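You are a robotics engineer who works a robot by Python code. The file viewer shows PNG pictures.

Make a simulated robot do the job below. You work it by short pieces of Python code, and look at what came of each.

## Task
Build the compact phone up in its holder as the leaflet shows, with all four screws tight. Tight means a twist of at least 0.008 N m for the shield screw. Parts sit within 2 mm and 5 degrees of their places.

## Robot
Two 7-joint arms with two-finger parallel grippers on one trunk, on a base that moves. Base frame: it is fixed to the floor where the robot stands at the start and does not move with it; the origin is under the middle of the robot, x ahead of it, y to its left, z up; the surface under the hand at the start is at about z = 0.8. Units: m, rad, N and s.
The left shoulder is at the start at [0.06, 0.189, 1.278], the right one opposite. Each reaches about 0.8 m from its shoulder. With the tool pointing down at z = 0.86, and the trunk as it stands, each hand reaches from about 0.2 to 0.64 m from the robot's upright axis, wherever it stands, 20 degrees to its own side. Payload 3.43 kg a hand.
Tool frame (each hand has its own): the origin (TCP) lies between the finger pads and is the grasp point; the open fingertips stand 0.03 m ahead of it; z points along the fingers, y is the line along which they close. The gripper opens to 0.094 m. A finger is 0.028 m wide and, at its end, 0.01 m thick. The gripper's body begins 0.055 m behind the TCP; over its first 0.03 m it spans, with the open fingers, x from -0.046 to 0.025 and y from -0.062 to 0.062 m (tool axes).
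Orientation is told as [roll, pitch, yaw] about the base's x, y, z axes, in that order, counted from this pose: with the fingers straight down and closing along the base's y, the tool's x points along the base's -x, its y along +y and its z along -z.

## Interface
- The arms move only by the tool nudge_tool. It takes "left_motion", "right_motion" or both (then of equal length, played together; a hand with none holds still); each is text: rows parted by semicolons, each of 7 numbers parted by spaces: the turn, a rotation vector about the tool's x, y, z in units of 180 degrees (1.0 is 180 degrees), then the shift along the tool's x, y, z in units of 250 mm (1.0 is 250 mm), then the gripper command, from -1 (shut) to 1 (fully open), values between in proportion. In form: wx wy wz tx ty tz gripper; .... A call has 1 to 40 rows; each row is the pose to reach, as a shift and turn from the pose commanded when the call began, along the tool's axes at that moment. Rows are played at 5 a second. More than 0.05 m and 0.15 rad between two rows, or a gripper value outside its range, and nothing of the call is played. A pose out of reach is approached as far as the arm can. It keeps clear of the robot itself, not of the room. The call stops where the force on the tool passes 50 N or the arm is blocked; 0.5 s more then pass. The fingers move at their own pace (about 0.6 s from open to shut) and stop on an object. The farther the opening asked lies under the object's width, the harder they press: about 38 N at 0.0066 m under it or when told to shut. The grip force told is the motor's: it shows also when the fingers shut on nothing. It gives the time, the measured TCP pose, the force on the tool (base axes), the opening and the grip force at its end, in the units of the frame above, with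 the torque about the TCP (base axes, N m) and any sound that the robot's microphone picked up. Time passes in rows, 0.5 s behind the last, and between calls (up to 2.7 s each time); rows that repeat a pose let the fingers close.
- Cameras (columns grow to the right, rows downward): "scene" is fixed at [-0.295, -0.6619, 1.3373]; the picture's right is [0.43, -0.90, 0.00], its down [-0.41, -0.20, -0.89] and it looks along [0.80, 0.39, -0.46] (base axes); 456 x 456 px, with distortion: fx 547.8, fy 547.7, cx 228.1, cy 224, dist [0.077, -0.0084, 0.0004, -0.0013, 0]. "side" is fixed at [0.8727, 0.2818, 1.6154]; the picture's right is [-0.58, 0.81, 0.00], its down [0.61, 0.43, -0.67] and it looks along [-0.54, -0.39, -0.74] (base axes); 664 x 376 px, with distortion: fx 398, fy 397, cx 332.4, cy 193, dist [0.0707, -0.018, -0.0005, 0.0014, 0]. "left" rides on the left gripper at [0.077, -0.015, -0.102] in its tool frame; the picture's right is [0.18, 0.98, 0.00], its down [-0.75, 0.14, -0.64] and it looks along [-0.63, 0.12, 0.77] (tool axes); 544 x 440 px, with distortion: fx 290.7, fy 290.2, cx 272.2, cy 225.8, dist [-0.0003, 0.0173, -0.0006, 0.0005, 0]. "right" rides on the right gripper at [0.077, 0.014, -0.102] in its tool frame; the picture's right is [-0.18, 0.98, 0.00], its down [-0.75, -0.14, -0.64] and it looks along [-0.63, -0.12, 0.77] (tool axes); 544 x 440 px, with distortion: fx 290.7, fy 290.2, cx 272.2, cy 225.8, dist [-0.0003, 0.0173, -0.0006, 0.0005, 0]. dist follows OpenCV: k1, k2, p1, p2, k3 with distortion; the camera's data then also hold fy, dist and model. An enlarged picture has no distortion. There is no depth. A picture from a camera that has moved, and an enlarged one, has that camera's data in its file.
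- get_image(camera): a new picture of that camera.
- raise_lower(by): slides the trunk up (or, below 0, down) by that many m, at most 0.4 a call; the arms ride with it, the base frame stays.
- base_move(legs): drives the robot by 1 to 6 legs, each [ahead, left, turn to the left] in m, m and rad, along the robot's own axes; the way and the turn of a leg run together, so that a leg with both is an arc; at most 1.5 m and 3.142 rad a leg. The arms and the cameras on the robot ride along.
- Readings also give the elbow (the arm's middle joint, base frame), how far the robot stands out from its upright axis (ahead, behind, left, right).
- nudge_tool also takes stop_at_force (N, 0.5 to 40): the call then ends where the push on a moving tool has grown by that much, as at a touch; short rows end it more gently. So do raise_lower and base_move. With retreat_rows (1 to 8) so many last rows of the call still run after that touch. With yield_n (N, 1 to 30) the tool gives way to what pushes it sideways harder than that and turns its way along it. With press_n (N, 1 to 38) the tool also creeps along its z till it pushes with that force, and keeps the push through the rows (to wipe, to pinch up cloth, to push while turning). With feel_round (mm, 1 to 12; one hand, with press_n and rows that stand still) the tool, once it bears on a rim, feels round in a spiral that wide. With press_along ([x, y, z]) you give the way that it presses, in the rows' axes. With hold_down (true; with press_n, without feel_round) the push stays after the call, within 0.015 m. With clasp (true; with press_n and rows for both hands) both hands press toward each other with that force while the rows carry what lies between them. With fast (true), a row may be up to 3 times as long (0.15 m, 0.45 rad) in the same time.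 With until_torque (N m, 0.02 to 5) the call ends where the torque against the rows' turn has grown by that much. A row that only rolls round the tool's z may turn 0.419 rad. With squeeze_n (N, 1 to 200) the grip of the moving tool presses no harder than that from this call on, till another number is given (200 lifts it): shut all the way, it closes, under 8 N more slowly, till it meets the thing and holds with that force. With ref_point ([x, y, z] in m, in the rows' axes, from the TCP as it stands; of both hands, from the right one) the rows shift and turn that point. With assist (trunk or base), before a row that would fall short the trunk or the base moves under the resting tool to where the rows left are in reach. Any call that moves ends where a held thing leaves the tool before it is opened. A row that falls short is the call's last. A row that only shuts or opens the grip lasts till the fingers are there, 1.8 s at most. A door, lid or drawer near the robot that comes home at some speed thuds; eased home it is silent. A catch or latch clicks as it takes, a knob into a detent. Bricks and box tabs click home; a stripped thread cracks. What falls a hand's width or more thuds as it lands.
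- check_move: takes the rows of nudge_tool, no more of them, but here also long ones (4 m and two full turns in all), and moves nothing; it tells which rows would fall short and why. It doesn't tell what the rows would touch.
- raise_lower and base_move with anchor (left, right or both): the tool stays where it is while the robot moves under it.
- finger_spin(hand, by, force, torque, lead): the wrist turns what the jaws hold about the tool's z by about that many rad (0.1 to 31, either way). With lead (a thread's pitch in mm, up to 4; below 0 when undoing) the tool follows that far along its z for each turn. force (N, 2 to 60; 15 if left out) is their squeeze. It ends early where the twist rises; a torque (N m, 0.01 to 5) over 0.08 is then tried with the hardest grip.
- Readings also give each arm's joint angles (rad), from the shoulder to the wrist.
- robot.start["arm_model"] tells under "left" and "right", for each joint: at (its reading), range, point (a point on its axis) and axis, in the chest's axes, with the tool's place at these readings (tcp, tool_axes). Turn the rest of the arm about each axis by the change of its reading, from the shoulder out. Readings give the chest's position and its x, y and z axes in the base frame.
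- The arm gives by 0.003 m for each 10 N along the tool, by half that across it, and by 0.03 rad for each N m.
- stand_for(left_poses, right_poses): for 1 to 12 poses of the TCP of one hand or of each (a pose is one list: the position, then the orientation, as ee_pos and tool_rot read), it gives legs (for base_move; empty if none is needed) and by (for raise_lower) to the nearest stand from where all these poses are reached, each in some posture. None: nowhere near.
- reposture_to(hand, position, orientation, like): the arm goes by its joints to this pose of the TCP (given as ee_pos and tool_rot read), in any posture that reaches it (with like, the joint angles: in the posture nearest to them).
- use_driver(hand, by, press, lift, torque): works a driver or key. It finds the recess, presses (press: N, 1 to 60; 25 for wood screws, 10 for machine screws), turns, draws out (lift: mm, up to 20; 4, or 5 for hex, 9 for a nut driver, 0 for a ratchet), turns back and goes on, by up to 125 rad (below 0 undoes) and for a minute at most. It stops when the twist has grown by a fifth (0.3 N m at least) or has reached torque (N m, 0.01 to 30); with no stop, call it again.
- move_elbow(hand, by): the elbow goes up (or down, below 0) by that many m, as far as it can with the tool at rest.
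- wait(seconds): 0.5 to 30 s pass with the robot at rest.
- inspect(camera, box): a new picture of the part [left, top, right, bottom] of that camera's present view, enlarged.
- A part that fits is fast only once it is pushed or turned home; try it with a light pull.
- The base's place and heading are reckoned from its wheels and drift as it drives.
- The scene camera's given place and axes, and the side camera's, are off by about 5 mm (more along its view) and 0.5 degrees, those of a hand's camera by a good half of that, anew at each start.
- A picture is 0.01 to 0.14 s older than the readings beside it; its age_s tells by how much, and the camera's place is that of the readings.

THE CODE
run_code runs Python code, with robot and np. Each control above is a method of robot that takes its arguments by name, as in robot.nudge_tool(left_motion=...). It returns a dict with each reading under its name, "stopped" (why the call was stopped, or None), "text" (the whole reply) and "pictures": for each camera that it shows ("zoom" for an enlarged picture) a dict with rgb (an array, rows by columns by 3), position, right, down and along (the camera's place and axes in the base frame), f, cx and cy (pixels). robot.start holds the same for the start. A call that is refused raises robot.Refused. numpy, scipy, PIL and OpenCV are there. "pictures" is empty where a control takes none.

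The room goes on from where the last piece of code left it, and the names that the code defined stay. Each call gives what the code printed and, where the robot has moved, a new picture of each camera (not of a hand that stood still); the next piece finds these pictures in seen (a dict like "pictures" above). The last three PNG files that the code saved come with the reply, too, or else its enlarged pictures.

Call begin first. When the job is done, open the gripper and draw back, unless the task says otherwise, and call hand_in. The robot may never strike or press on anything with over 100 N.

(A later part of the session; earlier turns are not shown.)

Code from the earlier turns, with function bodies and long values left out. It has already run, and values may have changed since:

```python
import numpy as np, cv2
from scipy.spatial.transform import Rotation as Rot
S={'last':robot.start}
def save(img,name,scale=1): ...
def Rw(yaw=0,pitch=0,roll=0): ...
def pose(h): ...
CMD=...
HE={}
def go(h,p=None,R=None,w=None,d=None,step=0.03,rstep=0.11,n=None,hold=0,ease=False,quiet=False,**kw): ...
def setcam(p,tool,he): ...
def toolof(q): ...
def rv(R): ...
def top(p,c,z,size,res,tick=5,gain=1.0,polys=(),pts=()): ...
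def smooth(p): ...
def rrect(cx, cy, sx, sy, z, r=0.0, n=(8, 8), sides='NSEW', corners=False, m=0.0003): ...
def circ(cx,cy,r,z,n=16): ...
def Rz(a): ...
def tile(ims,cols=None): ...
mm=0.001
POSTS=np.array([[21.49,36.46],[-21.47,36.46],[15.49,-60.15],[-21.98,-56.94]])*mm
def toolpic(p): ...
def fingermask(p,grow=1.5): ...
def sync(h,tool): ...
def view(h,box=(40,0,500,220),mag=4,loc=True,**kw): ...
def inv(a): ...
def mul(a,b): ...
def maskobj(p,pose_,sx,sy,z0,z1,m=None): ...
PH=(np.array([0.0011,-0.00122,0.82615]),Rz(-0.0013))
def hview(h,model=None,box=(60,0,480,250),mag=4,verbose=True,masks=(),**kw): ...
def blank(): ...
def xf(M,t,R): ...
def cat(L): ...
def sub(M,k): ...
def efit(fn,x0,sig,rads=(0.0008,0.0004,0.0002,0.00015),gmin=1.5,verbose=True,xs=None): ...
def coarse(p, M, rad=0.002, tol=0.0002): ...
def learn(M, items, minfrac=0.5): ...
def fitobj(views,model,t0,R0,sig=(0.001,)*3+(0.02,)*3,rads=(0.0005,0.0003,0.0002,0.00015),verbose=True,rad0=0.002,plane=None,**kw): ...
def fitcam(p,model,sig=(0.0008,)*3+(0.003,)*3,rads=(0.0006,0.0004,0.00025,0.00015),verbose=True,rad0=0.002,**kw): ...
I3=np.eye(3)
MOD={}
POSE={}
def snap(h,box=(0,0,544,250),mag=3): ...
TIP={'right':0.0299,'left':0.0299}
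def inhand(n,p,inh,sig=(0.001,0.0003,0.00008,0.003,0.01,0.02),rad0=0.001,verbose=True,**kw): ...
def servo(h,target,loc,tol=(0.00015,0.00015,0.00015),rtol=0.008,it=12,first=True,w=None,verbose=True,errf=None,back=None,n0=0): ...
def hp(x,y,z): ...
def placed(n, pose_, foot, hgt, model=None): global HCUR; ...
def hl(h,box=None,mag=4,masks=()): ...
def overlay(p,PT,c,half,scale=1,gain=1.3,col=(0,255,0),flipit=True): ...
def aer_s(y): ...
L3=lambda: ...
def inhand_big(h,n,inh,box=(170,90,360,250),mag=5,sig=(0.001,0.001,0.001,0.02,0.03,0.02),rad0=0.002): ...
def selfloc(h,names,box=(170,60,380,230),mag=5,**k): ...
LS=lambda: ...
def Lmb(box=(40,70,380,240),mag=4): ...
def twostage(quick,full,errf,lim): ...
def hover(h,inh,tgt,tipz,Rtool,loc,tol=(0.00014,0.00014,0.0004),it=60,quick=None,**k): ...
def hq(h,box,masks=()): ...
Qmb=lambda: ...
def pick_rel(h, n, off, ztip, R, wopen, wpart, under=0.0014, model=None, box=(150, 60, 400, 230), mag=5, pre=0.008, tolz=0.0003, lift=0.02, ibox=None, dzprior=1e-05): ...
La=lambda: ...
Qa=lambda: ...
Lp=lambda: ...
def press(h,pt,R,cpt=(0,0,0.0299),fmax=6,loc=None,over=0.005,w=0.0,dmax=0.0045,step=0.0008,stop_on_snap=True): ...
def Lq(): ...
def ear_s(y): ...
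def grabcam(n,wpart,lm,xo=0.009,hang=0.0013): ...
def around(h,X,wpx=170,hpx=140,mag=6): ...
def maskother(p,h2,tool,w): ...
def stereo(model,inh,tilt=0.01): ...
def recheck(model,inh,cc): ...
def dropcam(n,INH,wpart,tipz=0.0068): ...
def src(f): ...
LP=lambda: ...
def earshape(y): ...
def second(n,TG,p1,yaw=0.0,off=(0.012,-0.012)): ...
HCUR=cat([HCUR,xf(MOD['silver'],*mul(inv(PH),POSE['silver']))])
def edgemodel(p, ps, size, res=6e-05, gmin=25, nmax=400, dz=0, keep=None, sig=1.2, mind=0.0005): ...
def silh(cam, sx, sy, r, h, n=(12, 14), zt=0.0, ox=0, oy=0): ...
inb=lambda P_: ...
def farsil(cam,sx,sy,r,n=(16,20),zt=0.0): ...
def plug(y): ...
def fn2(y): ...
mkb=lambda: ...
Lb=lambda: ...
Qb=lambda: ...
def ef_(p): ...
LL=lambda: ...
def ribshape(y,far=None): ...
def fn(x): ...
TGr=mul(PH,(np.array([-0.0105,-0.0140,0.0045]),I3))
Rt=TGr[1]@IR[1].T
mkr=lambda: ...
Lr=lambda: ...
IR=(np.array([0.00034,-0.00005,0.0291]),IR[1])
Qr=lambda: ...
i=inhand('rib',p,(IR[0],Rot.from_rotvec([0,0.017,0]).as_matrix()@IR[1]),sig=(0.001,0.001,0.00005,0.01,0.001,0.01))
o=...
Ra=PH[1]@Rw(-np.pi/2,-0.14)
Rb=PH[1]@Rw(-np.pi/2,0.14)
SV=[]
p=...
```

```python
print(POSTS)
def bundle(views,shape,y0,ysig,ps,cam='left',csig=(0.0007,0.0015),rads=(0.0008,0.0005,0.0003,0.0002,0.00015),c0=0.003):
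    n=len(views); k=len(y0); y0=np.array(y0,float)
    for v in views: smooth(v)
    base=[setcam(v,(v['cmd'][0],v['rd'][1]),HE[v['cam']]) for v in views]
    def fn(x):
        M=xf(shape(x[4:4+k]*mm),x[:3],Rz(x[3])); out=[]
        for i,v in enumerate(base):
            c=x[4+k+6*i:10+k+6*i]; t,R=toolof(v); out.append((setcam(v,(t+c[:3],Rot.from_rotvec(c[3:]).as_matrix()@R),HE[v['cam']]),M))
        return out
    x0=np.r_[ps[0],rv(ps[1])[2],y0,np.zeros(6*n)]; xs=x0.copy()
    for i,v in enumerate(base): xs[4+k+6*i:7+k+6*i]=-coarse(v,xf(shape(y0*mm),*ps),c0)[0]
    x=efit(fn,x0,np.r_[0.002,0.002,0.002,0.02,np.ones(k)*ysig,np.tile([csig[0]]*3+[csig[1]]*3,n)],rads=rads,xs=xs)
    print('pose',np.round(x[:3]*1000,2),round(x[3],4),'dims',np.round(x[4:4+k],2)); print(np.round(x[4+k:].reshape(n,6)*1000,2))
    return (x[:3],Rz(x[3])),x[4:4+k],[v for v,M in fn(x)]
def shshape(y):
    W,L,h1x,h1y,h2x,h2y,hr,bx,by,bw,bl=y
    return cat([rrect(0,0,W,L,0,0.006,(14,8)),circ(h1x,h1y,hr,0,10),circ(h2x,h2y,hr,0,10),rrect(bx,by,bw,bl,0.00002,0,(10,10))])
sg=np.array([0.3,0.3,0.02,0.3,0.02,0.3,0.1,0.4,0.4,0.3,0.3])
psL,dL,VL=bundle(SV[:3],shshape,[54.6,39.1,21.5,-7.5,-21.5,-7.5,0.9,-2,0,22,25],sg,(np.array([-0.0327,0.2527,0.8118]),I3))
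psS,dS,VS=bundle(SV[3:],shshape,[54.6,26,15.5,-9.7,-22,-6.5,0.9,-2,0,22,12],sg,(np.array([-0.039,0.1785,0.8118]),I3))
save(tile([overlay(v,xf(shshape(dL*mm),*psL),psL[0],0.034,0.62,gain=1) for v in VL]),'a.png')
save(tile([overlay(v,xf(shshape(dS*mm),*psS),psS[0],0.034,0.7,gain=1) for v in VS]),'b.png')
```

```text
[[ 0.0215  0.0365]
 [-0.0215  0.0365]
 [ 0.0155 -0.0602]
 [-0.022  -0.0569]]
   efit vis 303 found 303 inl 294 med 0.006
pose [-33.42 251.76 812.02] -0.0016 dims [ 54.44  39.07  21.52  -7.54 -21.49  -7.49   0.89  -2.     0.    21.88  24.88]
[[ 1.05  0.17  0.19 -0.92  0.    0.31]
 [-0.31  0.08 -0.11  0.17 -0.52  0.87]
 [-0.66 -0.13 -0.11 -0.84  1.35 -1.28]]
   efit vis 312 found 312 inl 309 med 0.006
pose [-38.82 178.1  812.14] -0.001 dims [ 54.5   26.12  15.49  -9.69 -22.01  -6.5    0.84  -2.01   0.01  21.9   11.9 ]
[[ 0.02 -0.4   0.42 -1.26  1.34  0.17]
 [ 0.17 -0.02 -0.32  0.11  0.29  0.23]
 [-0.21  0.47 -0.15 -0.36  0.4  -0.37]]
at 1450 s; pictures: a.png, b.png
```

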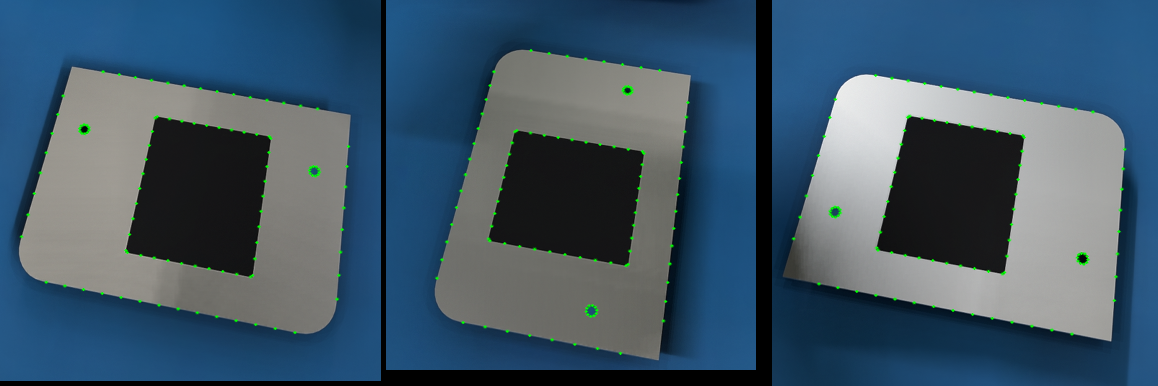

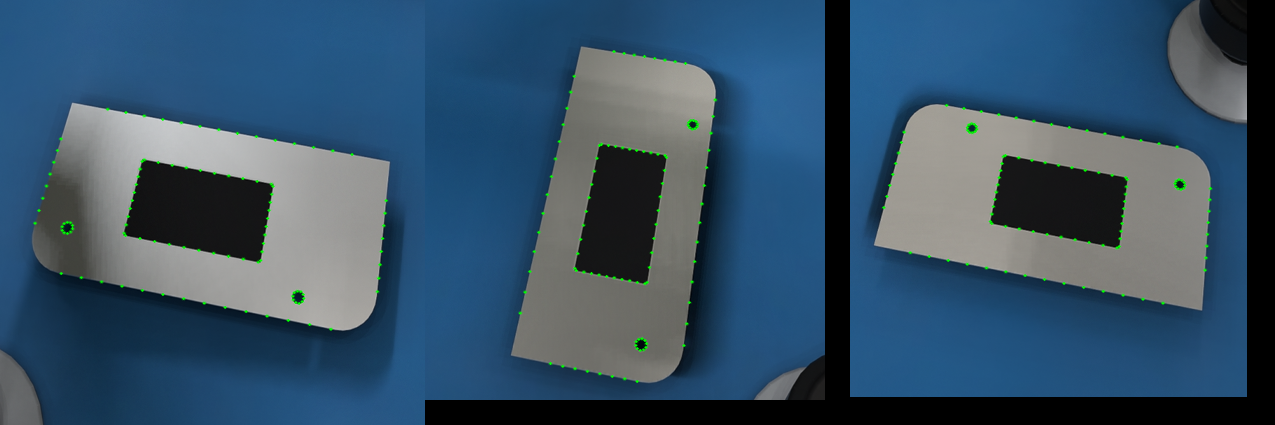

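```python
MOD['shL']=shshape(dL*mm); MOD['shS']=shshape(dS*mm); POSE['shL']=psL; POSE['shS']=psS
# black patch and holes keep their colour step; the outline is used without one
for n,VV_,ps_ in (('shL',VL,psL),('shS',VS,psS)):
    M=MOD[n]; inner=np.arange(len(M[0]))>=len(M[0])-40
    MOD[n]=cat([sub(M,~inner),learn(sub(M,inner),[(v,ps_) for v in VV_],0.5)])
save(top(VL[0],[0.0,0.252],0.813,(0.06,0.07),0.0001,gain=1.2),'b.png')
```

```text
at 1450 s; pictures: b.png
```

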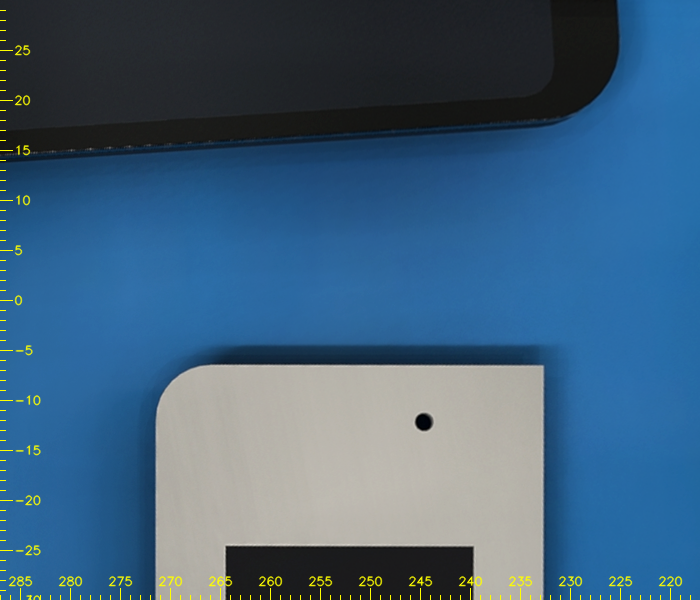

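```python
IL=pick_rel('left','shL',(0,-0.002),-0.0024,Rw(-np.pi/2),0.0625,0.0545,under=0.0014,box=(180,90,370,230),mag=6,dzprior=0.0005)
q=inhand_big.q; save(overlay(toolpic(q),xf(MOD['shL'],*IL),IL[0],0.04,0.9,gain=1.2),'a.png')
print(np.round(rv(IL[1]@Rw(-np.pi/2))*1000,1))
```

```text
seen [0.82 0.24 0.23] -0.0009 100/104
   servo True n=2 [[-0.13, 0.27, -0.24], ['again', -0.14, 0.27, -0.24]] turn [ 4.5 -1.3  2.4] fit 0.89 19s
   known [ 1.61  0.1  27.36]
L t=1457 cmd [-32.61 250.01 839.85] [ 0.    -0.    -1.573] rd-cmd [-0.4  1.5 -0.4] F [-0.   0.1  0.9] w=54.2 gf=5.2  
   in hand [ 1.82 -0.03 27.25] [ 5.8 -1.1 -3.8] 72/89
[ 7.1 -5.6 -1.3]
at 1459 s; pictures: scene, left, side, a.png
```

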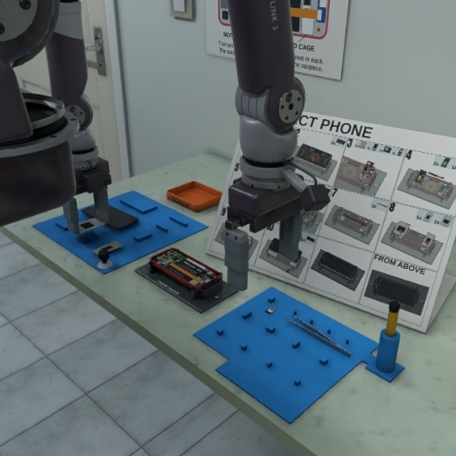

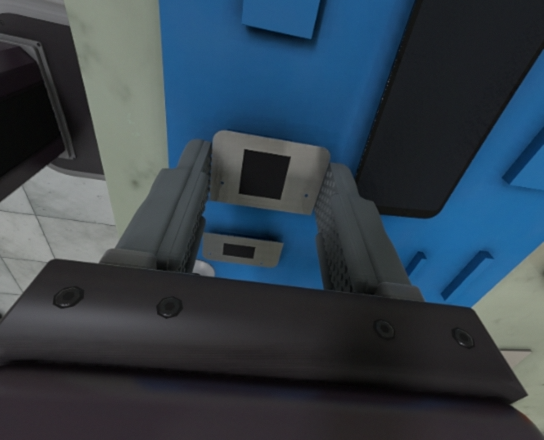

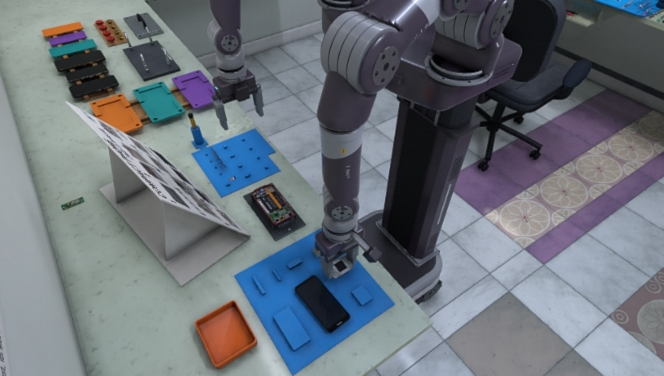

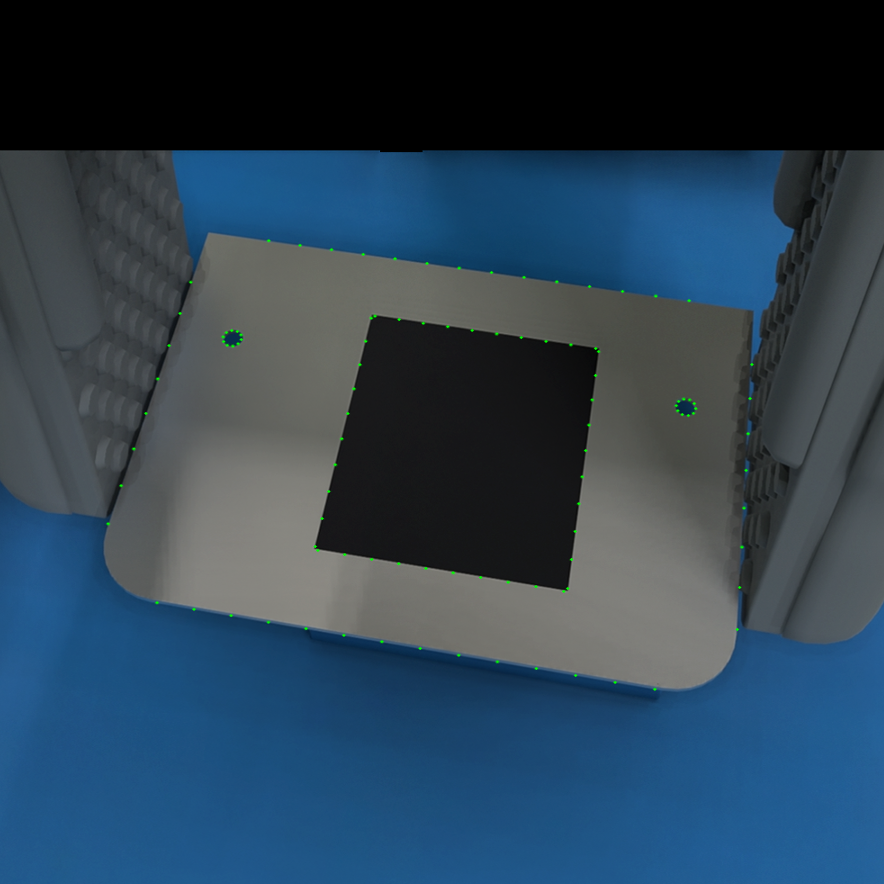

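```python
def dropflat(h,n,IH,TG,dims,wopen,box,qbox,ibox,tipz=0.0069,tol=(0.00013,0.00013,0.0004),rtol=0.0035,th=0.001,via=0.04,wafter=0.08):
    Rt=TG[1]@IH[1].T; st={'I':IH}
    go(h,TG[0]-Rt@IH[0]+[0,0,via],Rt,quiet=True,step=0.025)
    go(h,TG[0]-Rt@IH[0]+[0,0,0.016],Rt,quiet=True,step=0.012,hold=4)
    mk=lambda:[(mul(CMD[h],st['I']),dims[0]+0.003,dims[1]+0.003,-th,0.0005)]
    L=lambda:hview(h,HCUR,box=box,mag=5,verbose=False,masks=mk(),rad0=0.003)
    Q=lambda:hq(h,qbox,mk())
    p=L(); assert p['q_fit']>0.5; sync(h,p['tool'])
    p=hover(h,IH,TG,tipz+0.003,Rt,L,tol=(0.0006,)*3,it=3)
    I2=inhand_big(h,n,IH,box=ibox,mag=6,rad0=0.001); assert np.abs(I2[0]-IH[0]).max()<0.0004
    IH=((IH[0]+I2[0])/2,Rot.from_rotvec(rv(I2[1]@IH[1].T)/2).as_matrix()@IH[1]); st['I']=IH; Rt=TG[1]@IH[1].T
    zt=PH[0][2]+tipz+TIP[h]
    def ef_(p):
        o=mul(p['tool'],IH); e=o[0]-TG[0]; e[2]=p['tool'][0][2]-zt; return e,rv(o[1]@TG[1].T)*[0.4,0.4,1]
    t=TG[0]-Rt@IH[0]; t[2]=zt
    p=servo(h,(t,Rt),twostage(Q,L,ef_,np.array(tol)+0.00012),tol=tol,rtol=rtol,it=70,errf=ef_,n0=1)
    I3_=inhand(n,p,IH,sig=(0.001,0.001,0.001,0.02,0.03,0.02))
    o=mul(inv(TG),mul(p['tool'],I3_)); print('before release',np.round(o[0]*1000,2),np.round(rv(o[1])*1000,1))
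    if not(p['ok'] and np.abs(o[0][:2]).max()<tol[0]+0.00012): print('STILL HELD'); blank(); return p,None,IH
    go(h,w=wopen,n=1,hold=1); sync(h,p['tool'])
    go(h,d=[0,0,0.01],quiet=True); go(h,d=[0,0,0.006],w=wafter,hold=4,quiet=True)
    p,o=lookflat(h,n,TG,dims,box); return p,o,IH
def lookflat(h,n,TG,dims,box,half=0.04):
    p=hview(h,HCUR,box=box,mag=6,verbose=False,masks=[(TG,dims[0]+0.001,dims[1]+0.001,-0.001,0.0005)],rad0=0.003); sync(h,p['tool']); p['mask']=fingermask(p)
    o=fitobj(p,MOD[n],*TG,sig=(0.001,0.001,0.001,0.05,0.05,0.03),rad0=0.0015,verbose=False); rel=mul(inv(TG),o)
    print('off seat',np.round(rel[0]*1000,2),'turn',np.round(rv(rel[1])*1000,1),'fit %d/%d'%(efit.inl,efit.n),'cam %.2f'%p['q_fit'])
    save(overlay(p,xf(MOD[n],*o),TG[0],half,1.1,gain=1.3),'a.png'); return p,o
TGL=mul(PH,(np.array([0,0.0440,0.0053]),I3))
go('left',d=[0,0,0.04],quiet=True)
p,oL,IL=dropflat('left','shL',IL,TGL,(0.0545,0.039),0.0588,(180,90,370,260),(200,100,350,260),(190,110,350,225))
```

```text
servo True n=5 [[-0.69, 0.23, 0.16], ['again', 0.21, -0.14, 0.25]] turn [ 0.1  1.9 -2.1] fit 0.76 46s
   in hand [ 1.8  -0.02 27.28] [ 1.1  6.5 -0.2] 75/89
   servo True n=6 [[0.51, -0.12, 0.46], ['again', 0.04, -0.09, -0.31]] turn [-1.  -1.1 -2. ] fit 0.72 41s
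   in hand [ 1.81 -0.03 27.22] [-0.3  3.7  0.1] 65/77
before release [ 0.03 -0.09  4.06] [ 1.2 -3.  -2.1]
L t=1484 cmd [  0.97  40.9  863.05] [ 0.008  0.002 -1.574] rd-cmd [ 0.  -0.4 -0.4] F [ 0.1 -0.1  0.2] w=59.4 gf=0.0  
off seat [-0.12 -0.2  -0.06] turn [-24.9   3.8  -2.6] fit 99/99 cam 0.73
at 1486 s; pictures: scene, left, side, a.png
```

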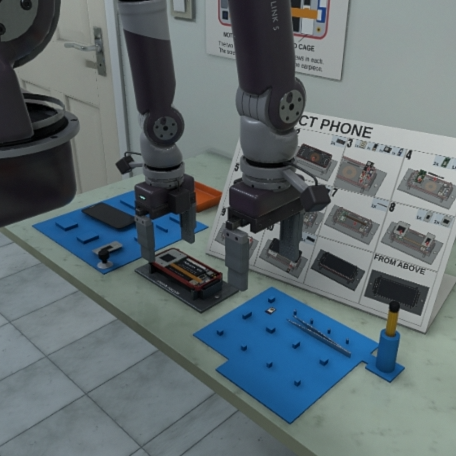

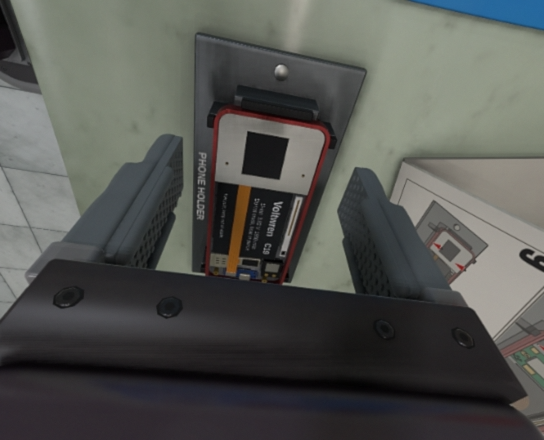

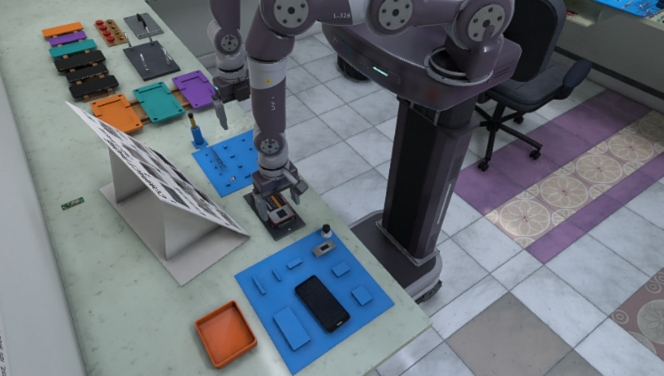

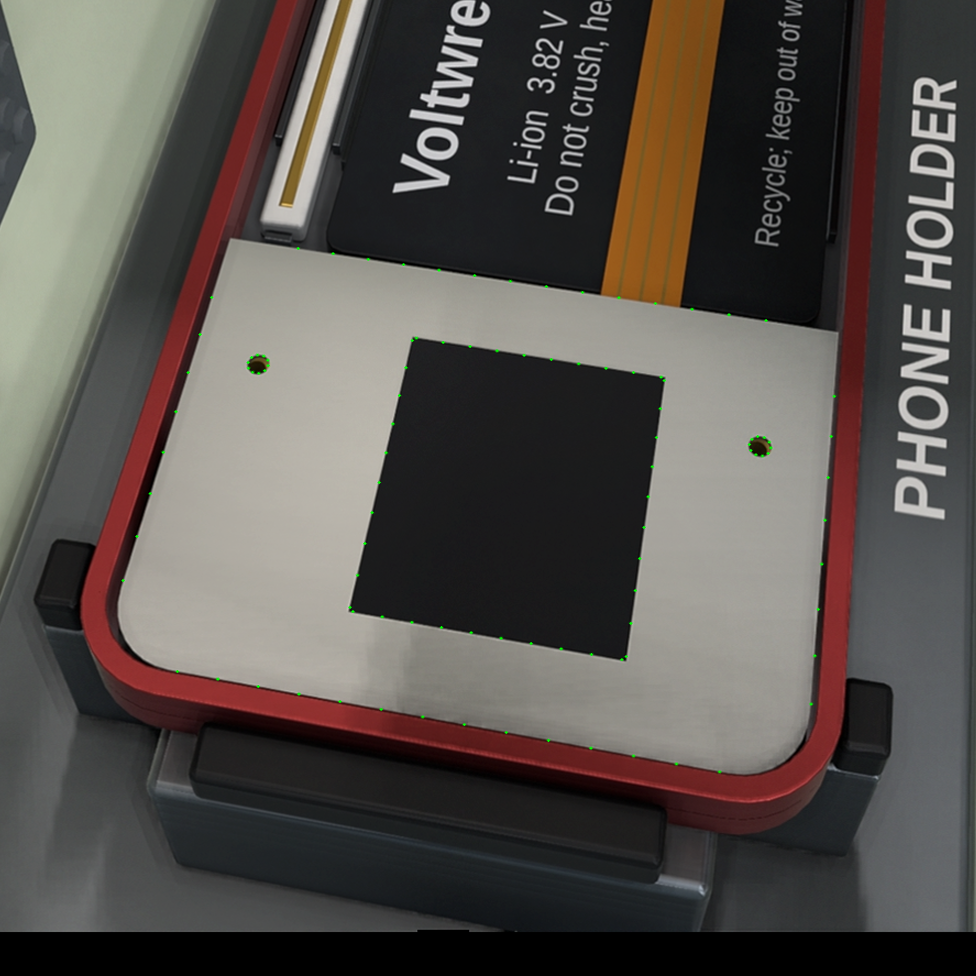

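```python
HC_before_shield=HCUR
placed('shL',TGL,(0,44.0,54.5-7,39-3),0.0058,None)
k=~((HCUR[0][:,1]>0.0235)&(np.abs(HCUR[0][:,0])<0.0275)&(HCUR[0][:,1]<0.064)&(HCUR[0][:,2]<0.0055)); HCUR=sub(HCUR,k)
LL2=lambda:hl('left',box=(170,60,380,260),mag=4,masks=[(TGL,0.0555,0.040,-0.001,0.0005)])
hd,p=press('left',(0,36.5,5.4),PH[1]@Rw(-np.pi/2),cpt=(0,0,0.030),loc=LL2,fmax=6)
go('left',d=[0,0.005,0.008],w=0.08,hold=5,quiet=True)
p,oL=lookflat('left','shL',TGL,(0.0545,0.039),(180,90,370,260))
```

```text
L t=1495 cmd [  1.15  35.28 860.95] [ 0.    -0.    -1.572] rd-cmd [-0.8  0.1 -0. ] F [ 0.2 -0.3  1.7] w=0.1 gf=23.9  | heard: snap
   pressed [-0.4, -0.1, 1.7, 5.3] contact at [ 0.12 35.98  5.42] fit 0.61 heard ['heard: snap']
off seat [ 0.04 -0.07  0.1 ] turn [ 1.1  4.3 -2.5] fit 93/93 cam 0.72
at 1498 s; pictures: scene, side, a.png
```

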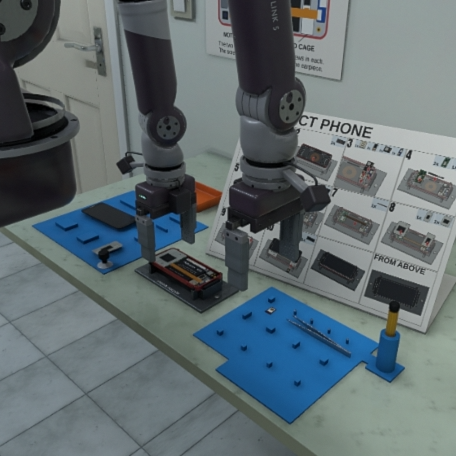

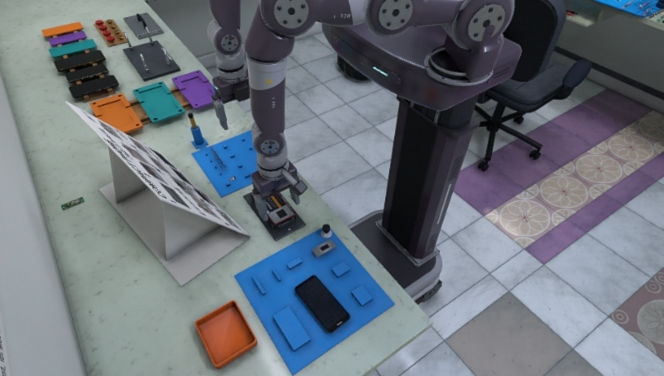

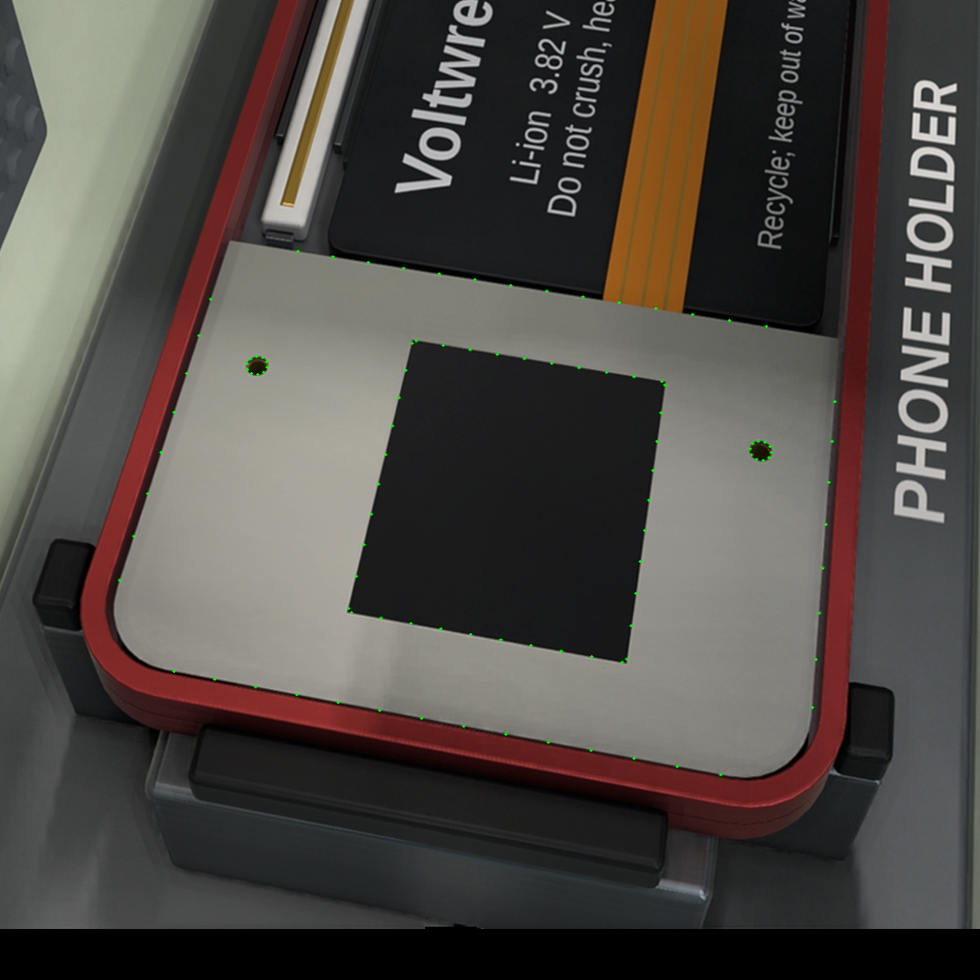

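```python
POSE['shL']=oL; M=MOD['shL']; HCUR=cat([HCUR,xf(sub(M,np.abs(M[0][:,0])<0.025),*mul(inv(PH),oL))])
go('left',d=[0,0,0.03],quiet=True)
go('left',psS[0]+[0,0,0.09],Rw(-np.pi/2),quiet=True,w=0.0625)
IS=pick_rel('left','shS',(0,0.002),-0.0024,Rw(-np.pi/2),0.0625,0.0545,under=0.0014,box=(180,100,370,230),mag=6,dzprior=0.0005)
q=inhand_big.q; save(overlay(toolpic(q),xf(MOD['shS'],*IS),IS[0],0.04,0.9,gain=1.2),'a.png')
print(np.round(rv(IS[1]@Rw(-np.pi/2))*1000,1))
```

```text
seen [ 0.23  0.68 -0.36] -0.0004 100/104
   servo True n=3 [[-0.13, -0.15, 0.52], ['again', -0.28, 0.01, 0.0]] turn [ 2.9  4.  -6.8] fit 0.95 21s
   known [-2.09  0.4  27.6 ]
L t=1510 cmd [-38.59 180.78 839.38] [ 0.     0.    -1.572] rd-cmd [ 0.1 -1.8 -0.2] F [-0.3 -0.2 -0. ] w=54.2 gf=5.8  
   in hand [-1.96 -0.   27.19] [9.9 3.1 0. ] 80/88
[ 5.8  0.2 -6.8]
at 1512 s; pictures: scene, left, side, a.png
```

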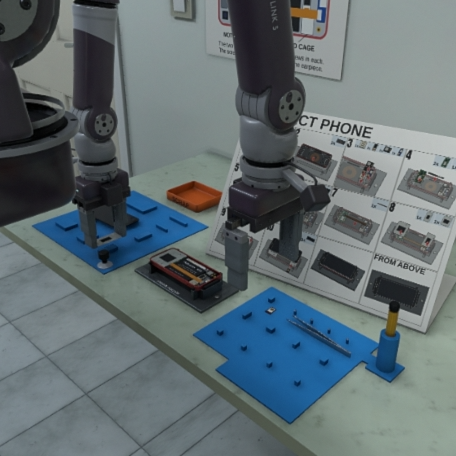

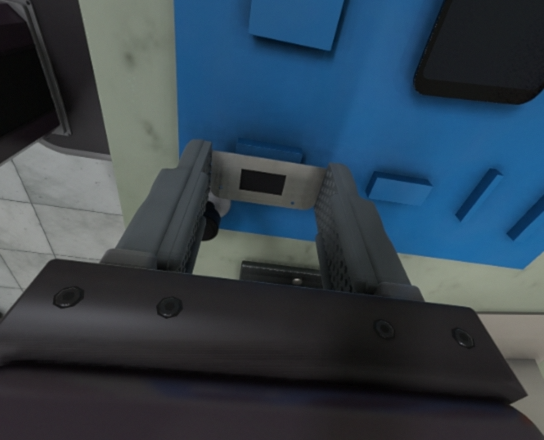

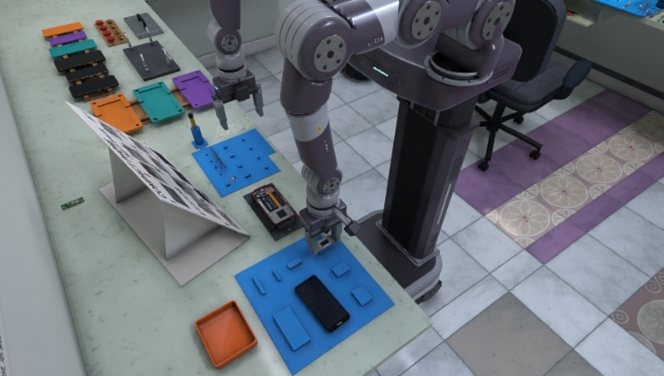

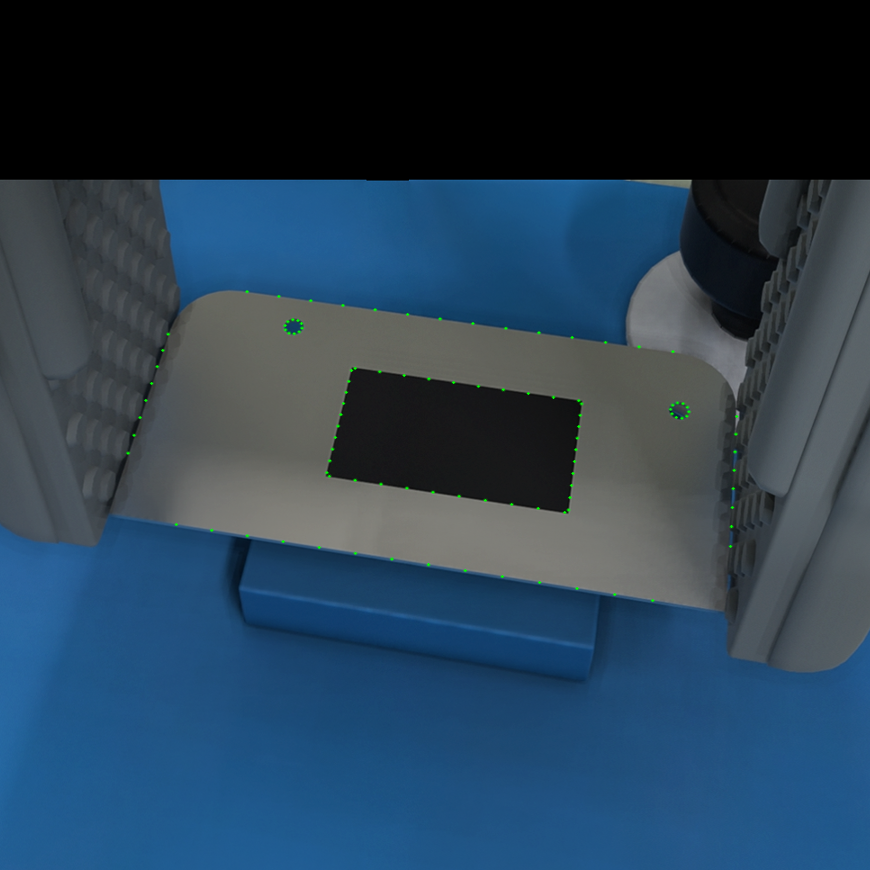

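```python
print(POSTS*1000)
cy=np.mean([POSTS[2,1]*1000-dS[3],POSTS[3,1]*1000-dS[5]]); cx=np.mean([POSTS[2,0]*1000-dS[2],POSTS[3,0]*1000-dS[4]]); print(cx,cy)
TGS=mul(PH,(np.array([cx*mm,cy*mm,0.0054]),I3))
go('left',d=[0,0,0.045],quiet=True)
p,oS,IS=dropflat('left','shS',IS,TGS,(0.0545,0.026),0.0588,(180,30,370,230),(200,40,370,200),(190,125,350,220),via=0.05)
```

```text
[[ 21.49  36.46]
 [-21.47  36.46]
 [ 15.49 -60.15]
 [-21.98 -56.94]]
0.014288375029064326 -50.450611736125744
L t=1514 cmd [  0.91 -49.71 908.74] [ 0.006 -0.    -1.579] rd-cmd [-24.8 126.2  -4.9] F [-0.4 -0.3  0.1] w=54.2 gf=5.5  | left hand out of reach, approached as far as the arm can: row 5 (row 5: the arm can't take that pose from this posture; short by 0.014 m and 0.0 rad)
   CMD reset to reading [-23.9  76.5 903.8]
   cam inl 191/446 tool [  4.27 -50.44 876.17] [ 0.0036  0.0007 -1.5813] -cmd [ 3.37 -0.73  1.43] [ 0.9  2.3 -2.4]
Traceback (most recent call last):
  File "code143", line 5, in <module>
    p,oS,IS=dropflat('left','shS',IS,TGS,(0.0545,0.026),0.0588,(180,30,370,230),(200,40,370,200),(190,125,350,220),via=0.05)
            ~~~~~~~~^^^^^^^^^^^^^^^^^^^^^^^^^^^^^^^^^^^^^^^^^^^^^^^^^^^^^^^^^^^^^^^^^^^^^^^^^^^^^^^^^^^^^^^^^^^^^^^^^^^^^^^^
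  File "code140", line 8, in dropflat
    p=L(); assert p['q_fit']>0.5; sync(h,p['tool'])
                  ^^^^^^^^^^^^^^
AssertionError
at 1517 s; pictures: scene, left, side, 5594_zoom.png, 5595_zoom.png, 5596_zoom.png
```

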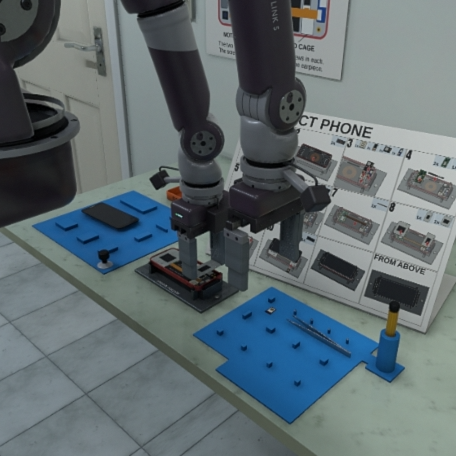

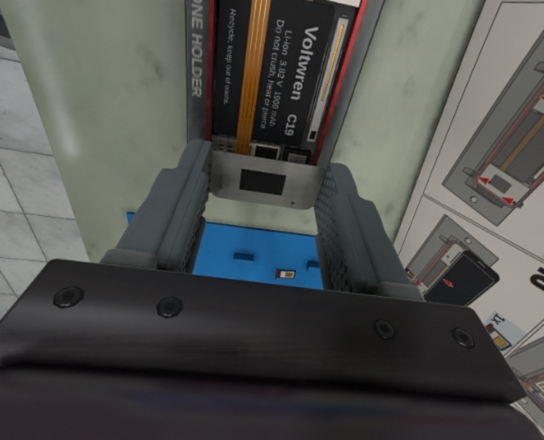

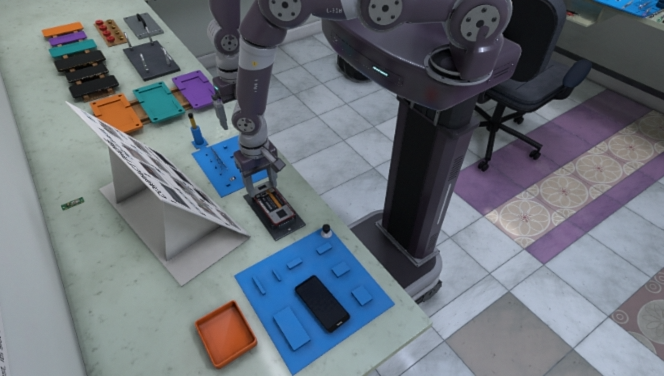

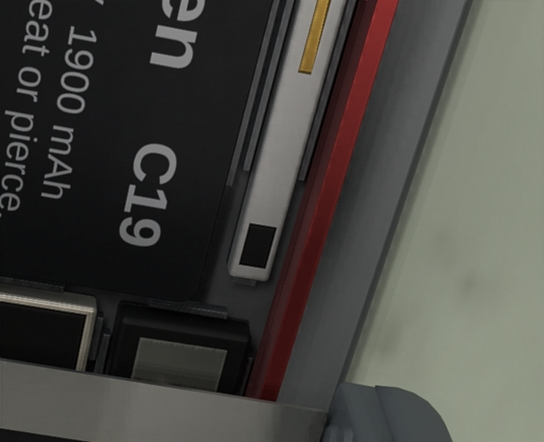

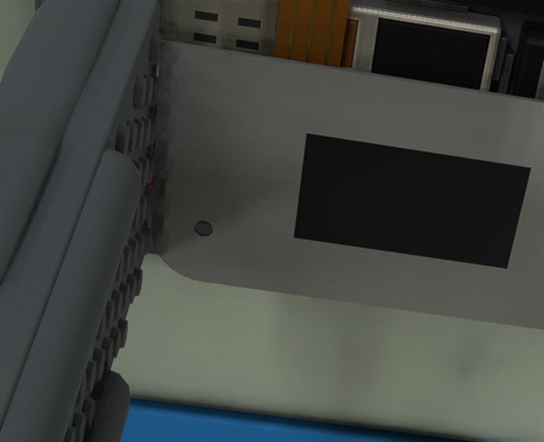

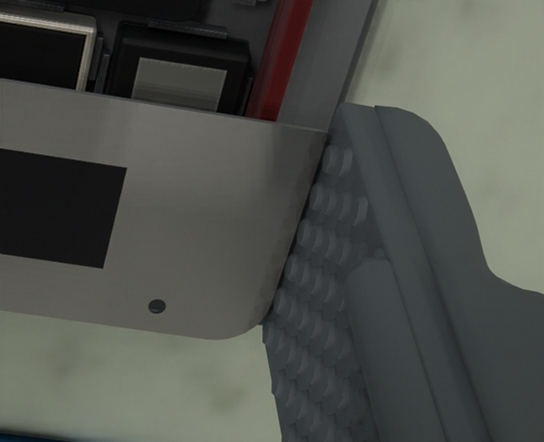

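```python
print(S['last']['left_joint angles'],S['last']['chest position'])
mk=[(mul(CMD['left'],IS),0.0575,0.029,-0.001,0.0005)]
p=hview('left',HCUR,box=(180,10,370,230),mag=5,masks=mk,rad0=0.005)
print(np.round(pose('left')[0]*1000,2))
save(overlay(p,xf(HCUR,*PH),hp(0,-15,4),0.05,1,gain=1.6),'a.png')
```

```text
[-0.614, 1.415, -0.08, 1.534, -0.024, 0.264, -0.949] [0.0326, -0.0973, 1.3046]
   cam inl 381/471 tool [  4.15 -48.31 876.22] [ 0.0063 -0.001  -1.5811] -cmd [3.24 1.4  1.48] [-0.8 -0.5 -2.3]
[  3.31 -49.09 875.8 ]
at 1517 s; pictures: a.png
```

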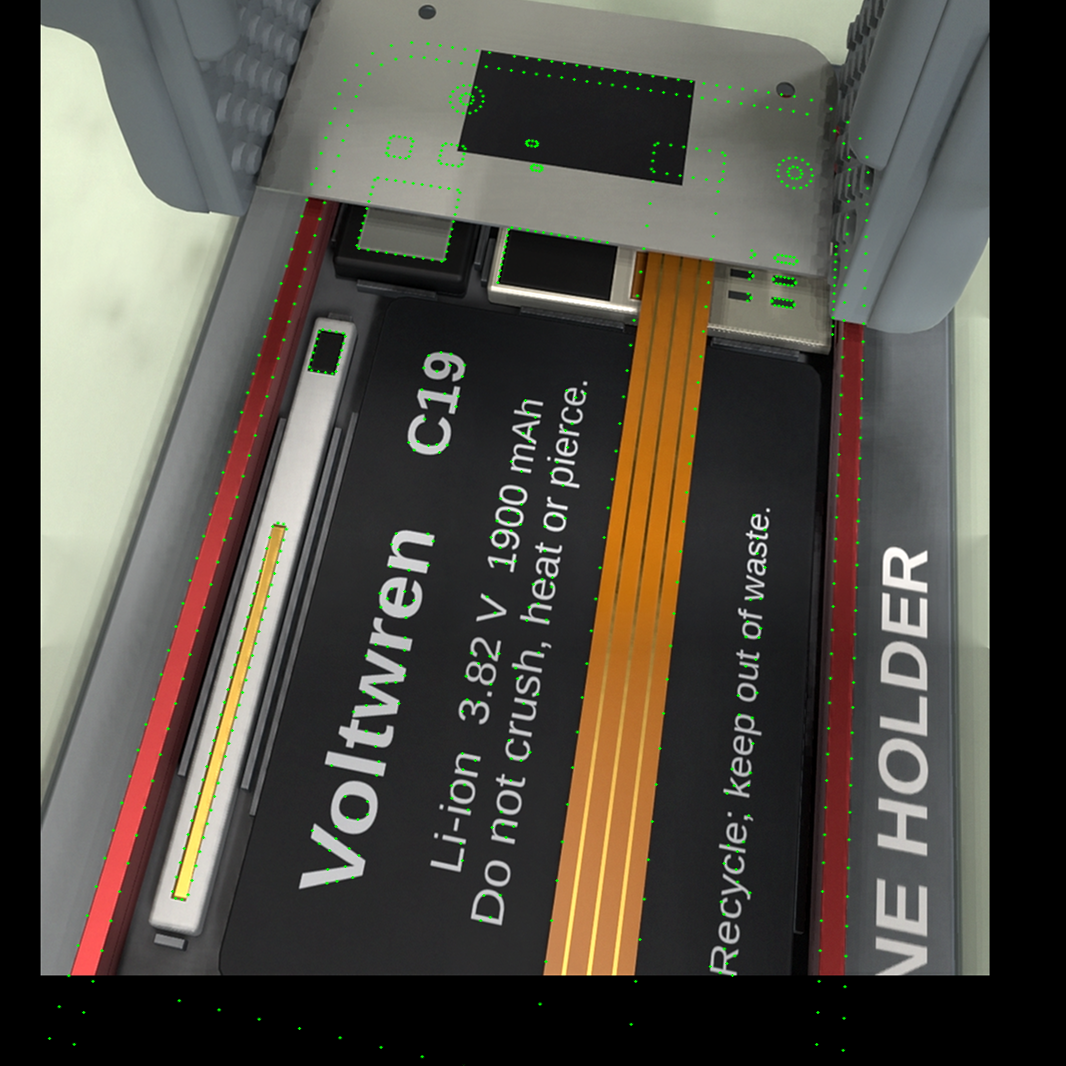

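```python
sync('left',p['tool'])
p,oS,IS=dropflat('left','shS',IS,TGS,(0.0545,0.026),0.0588,(180,20,370,230),(200,30,370,190),(190,125,350,220),via=0.018)
```

```text
servo True n=5 [[0.83, -0.32, -0.2], ['again', -0.28, 0.24, 0.37]] turn [ 3.8  4.2 -2.3] fit 0.81 45s
   in hand [-1.94  0.01 27.17] [-2.6 -0.9  0.1] 79/88
   servo True n=3 [[-0.22, 0.16, -0.27], ['again', 0.11, -0.08, -0.11]] turn [ 1.3  1.1 -2.4] fit 0.80 29s
   in hand [-1.9  -0.01 27.11] [ 4.7 -3.4  1. ] 69/79
before release [ 0.1  -0.03  4.28] [-0.2  7.6 -3.4]
L t=1533 cmd [  0.94 -49.73 863.05] [ 0.005  0.    -1.579] rd-cmd [-0.7 -0.2  0.1] F [-0.3  0.4  0.1] w=59.0 gf=0.1  
off seat [ 0.24 -0.38  0.47] turn [-70.8  -3.6   3.5] fit 98/104 cam 0.82
at 1535 s; pictures: scene, left, side, a.png
```

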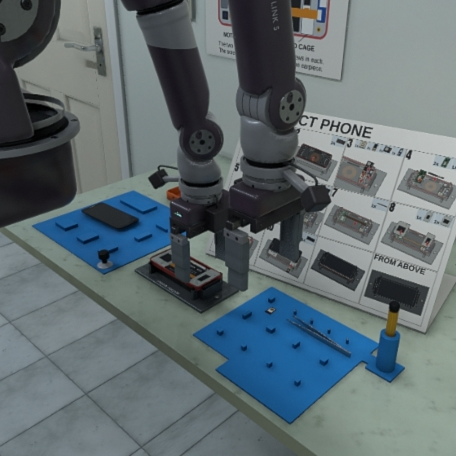

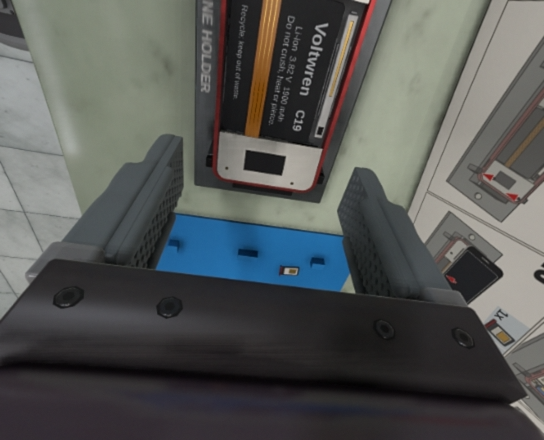

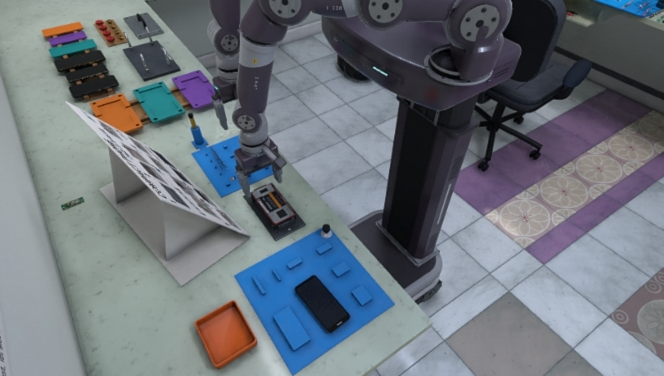

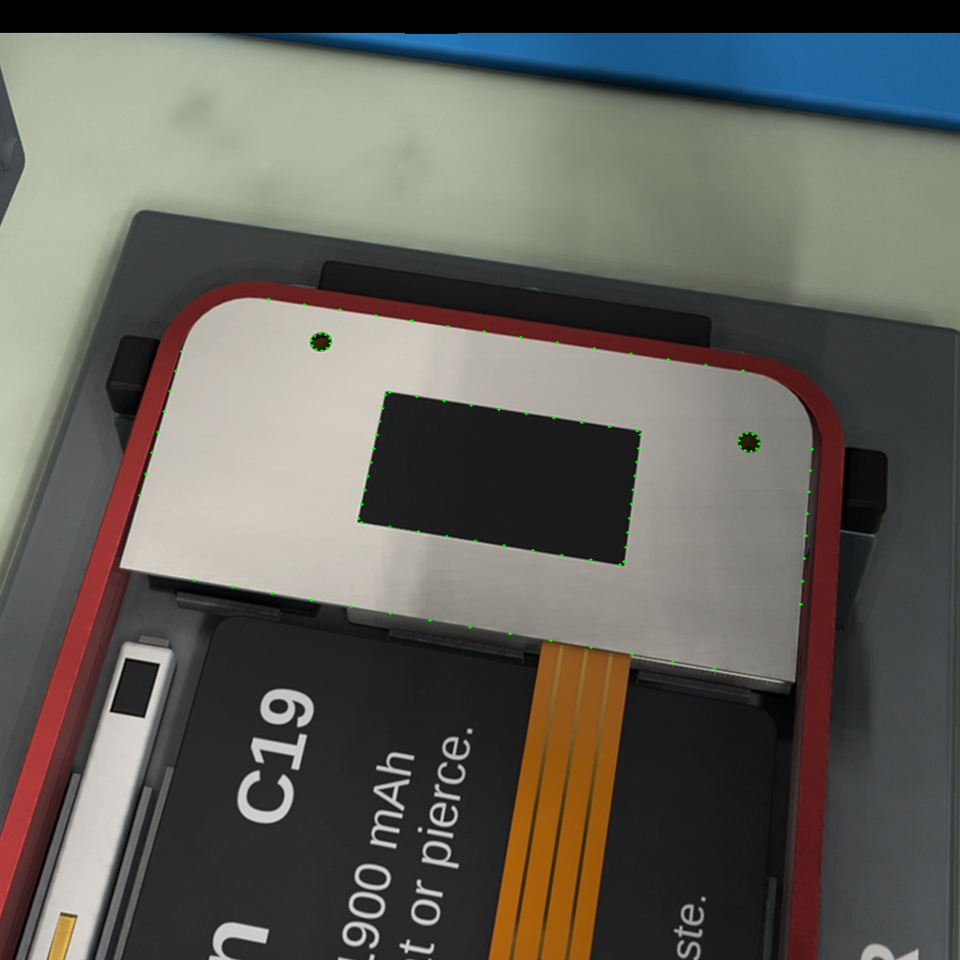

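```python
h='left'; R=PH[1]@Rw(-np.pi/2)
LL3=lambda:hl('left',box=(180,10,370,170),mag=5,masks=[(TGS,0.0555,0.028,-0.001,0.002)])
T0=hp(3,-58,6.8+30)
go(h,T0+[0,0,0.012],R,w=0.004,hold=4,quiet=True); go(h,w=0.0,hold=6,quiet=True,squeeze_n=14)
go(h,T0+[0,0,0.004],R,hold=5,quiet=True); p=LL3(); assert p['q_fit']>0.5; sync(h,p['tool'])
r=go(h,T0+[0,0,0.0006],R,step=0.002,hold=4,quiet=True); Fs=[]
for k in range(6):
    F=r[h+'_mean force'][2]; Fs.append(round(F,1))
    if F>0.9: break
    r=go(h,d=[0,0,-0.0005],n=1,hold=4,quiet=True)
p=LL3(); print(Fs,np.round(mul(inv(PH),mul(p['tool'],(np.array([0,0,0.03]),I3)))[0]*1000,2))
r=go(h,d=[-0.0005,0.0012,0],n=6,hold=4); print(r[h+'_mean force'])
p=LL3(); print(np.round(mul(inv(PH),mul(p['tool'],(np.array([0,0,0.03]),I3)))[0]*1000,2))
go(h,d=[0,0,0.010],step=0.003,quiet=True,squeeze_n=200)
go(h,hp(0,-50,6.8+30+16),w=0.08,hold=5,quiet=True)
p,oS=lookflat('left','shS',TGS,(0.0545,0.026),(180,20,370,230))
```

```text
[-0.1, 0.4, 0.3, 0.6, 2.7] [  3.72 -58.25   6.31]
L t=1547 cmd [  3.52 -58.02 861.55] [ 0.    -0.    -1.572] rd-cmd [ 0.3 -1.5  1. ] F [ 0.  -1.8  2.6] w=0.1 gf=25.5  
[-0.55, -1.67, 2.59]
[  3.82 -57.75   6.33]
off seat [ 0.11  0.39 -0.27] turn [-16.6   5.3   3.8] fit 97/104 cam 0.82
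at 1549 s; pictures: scene, side, a.png
```

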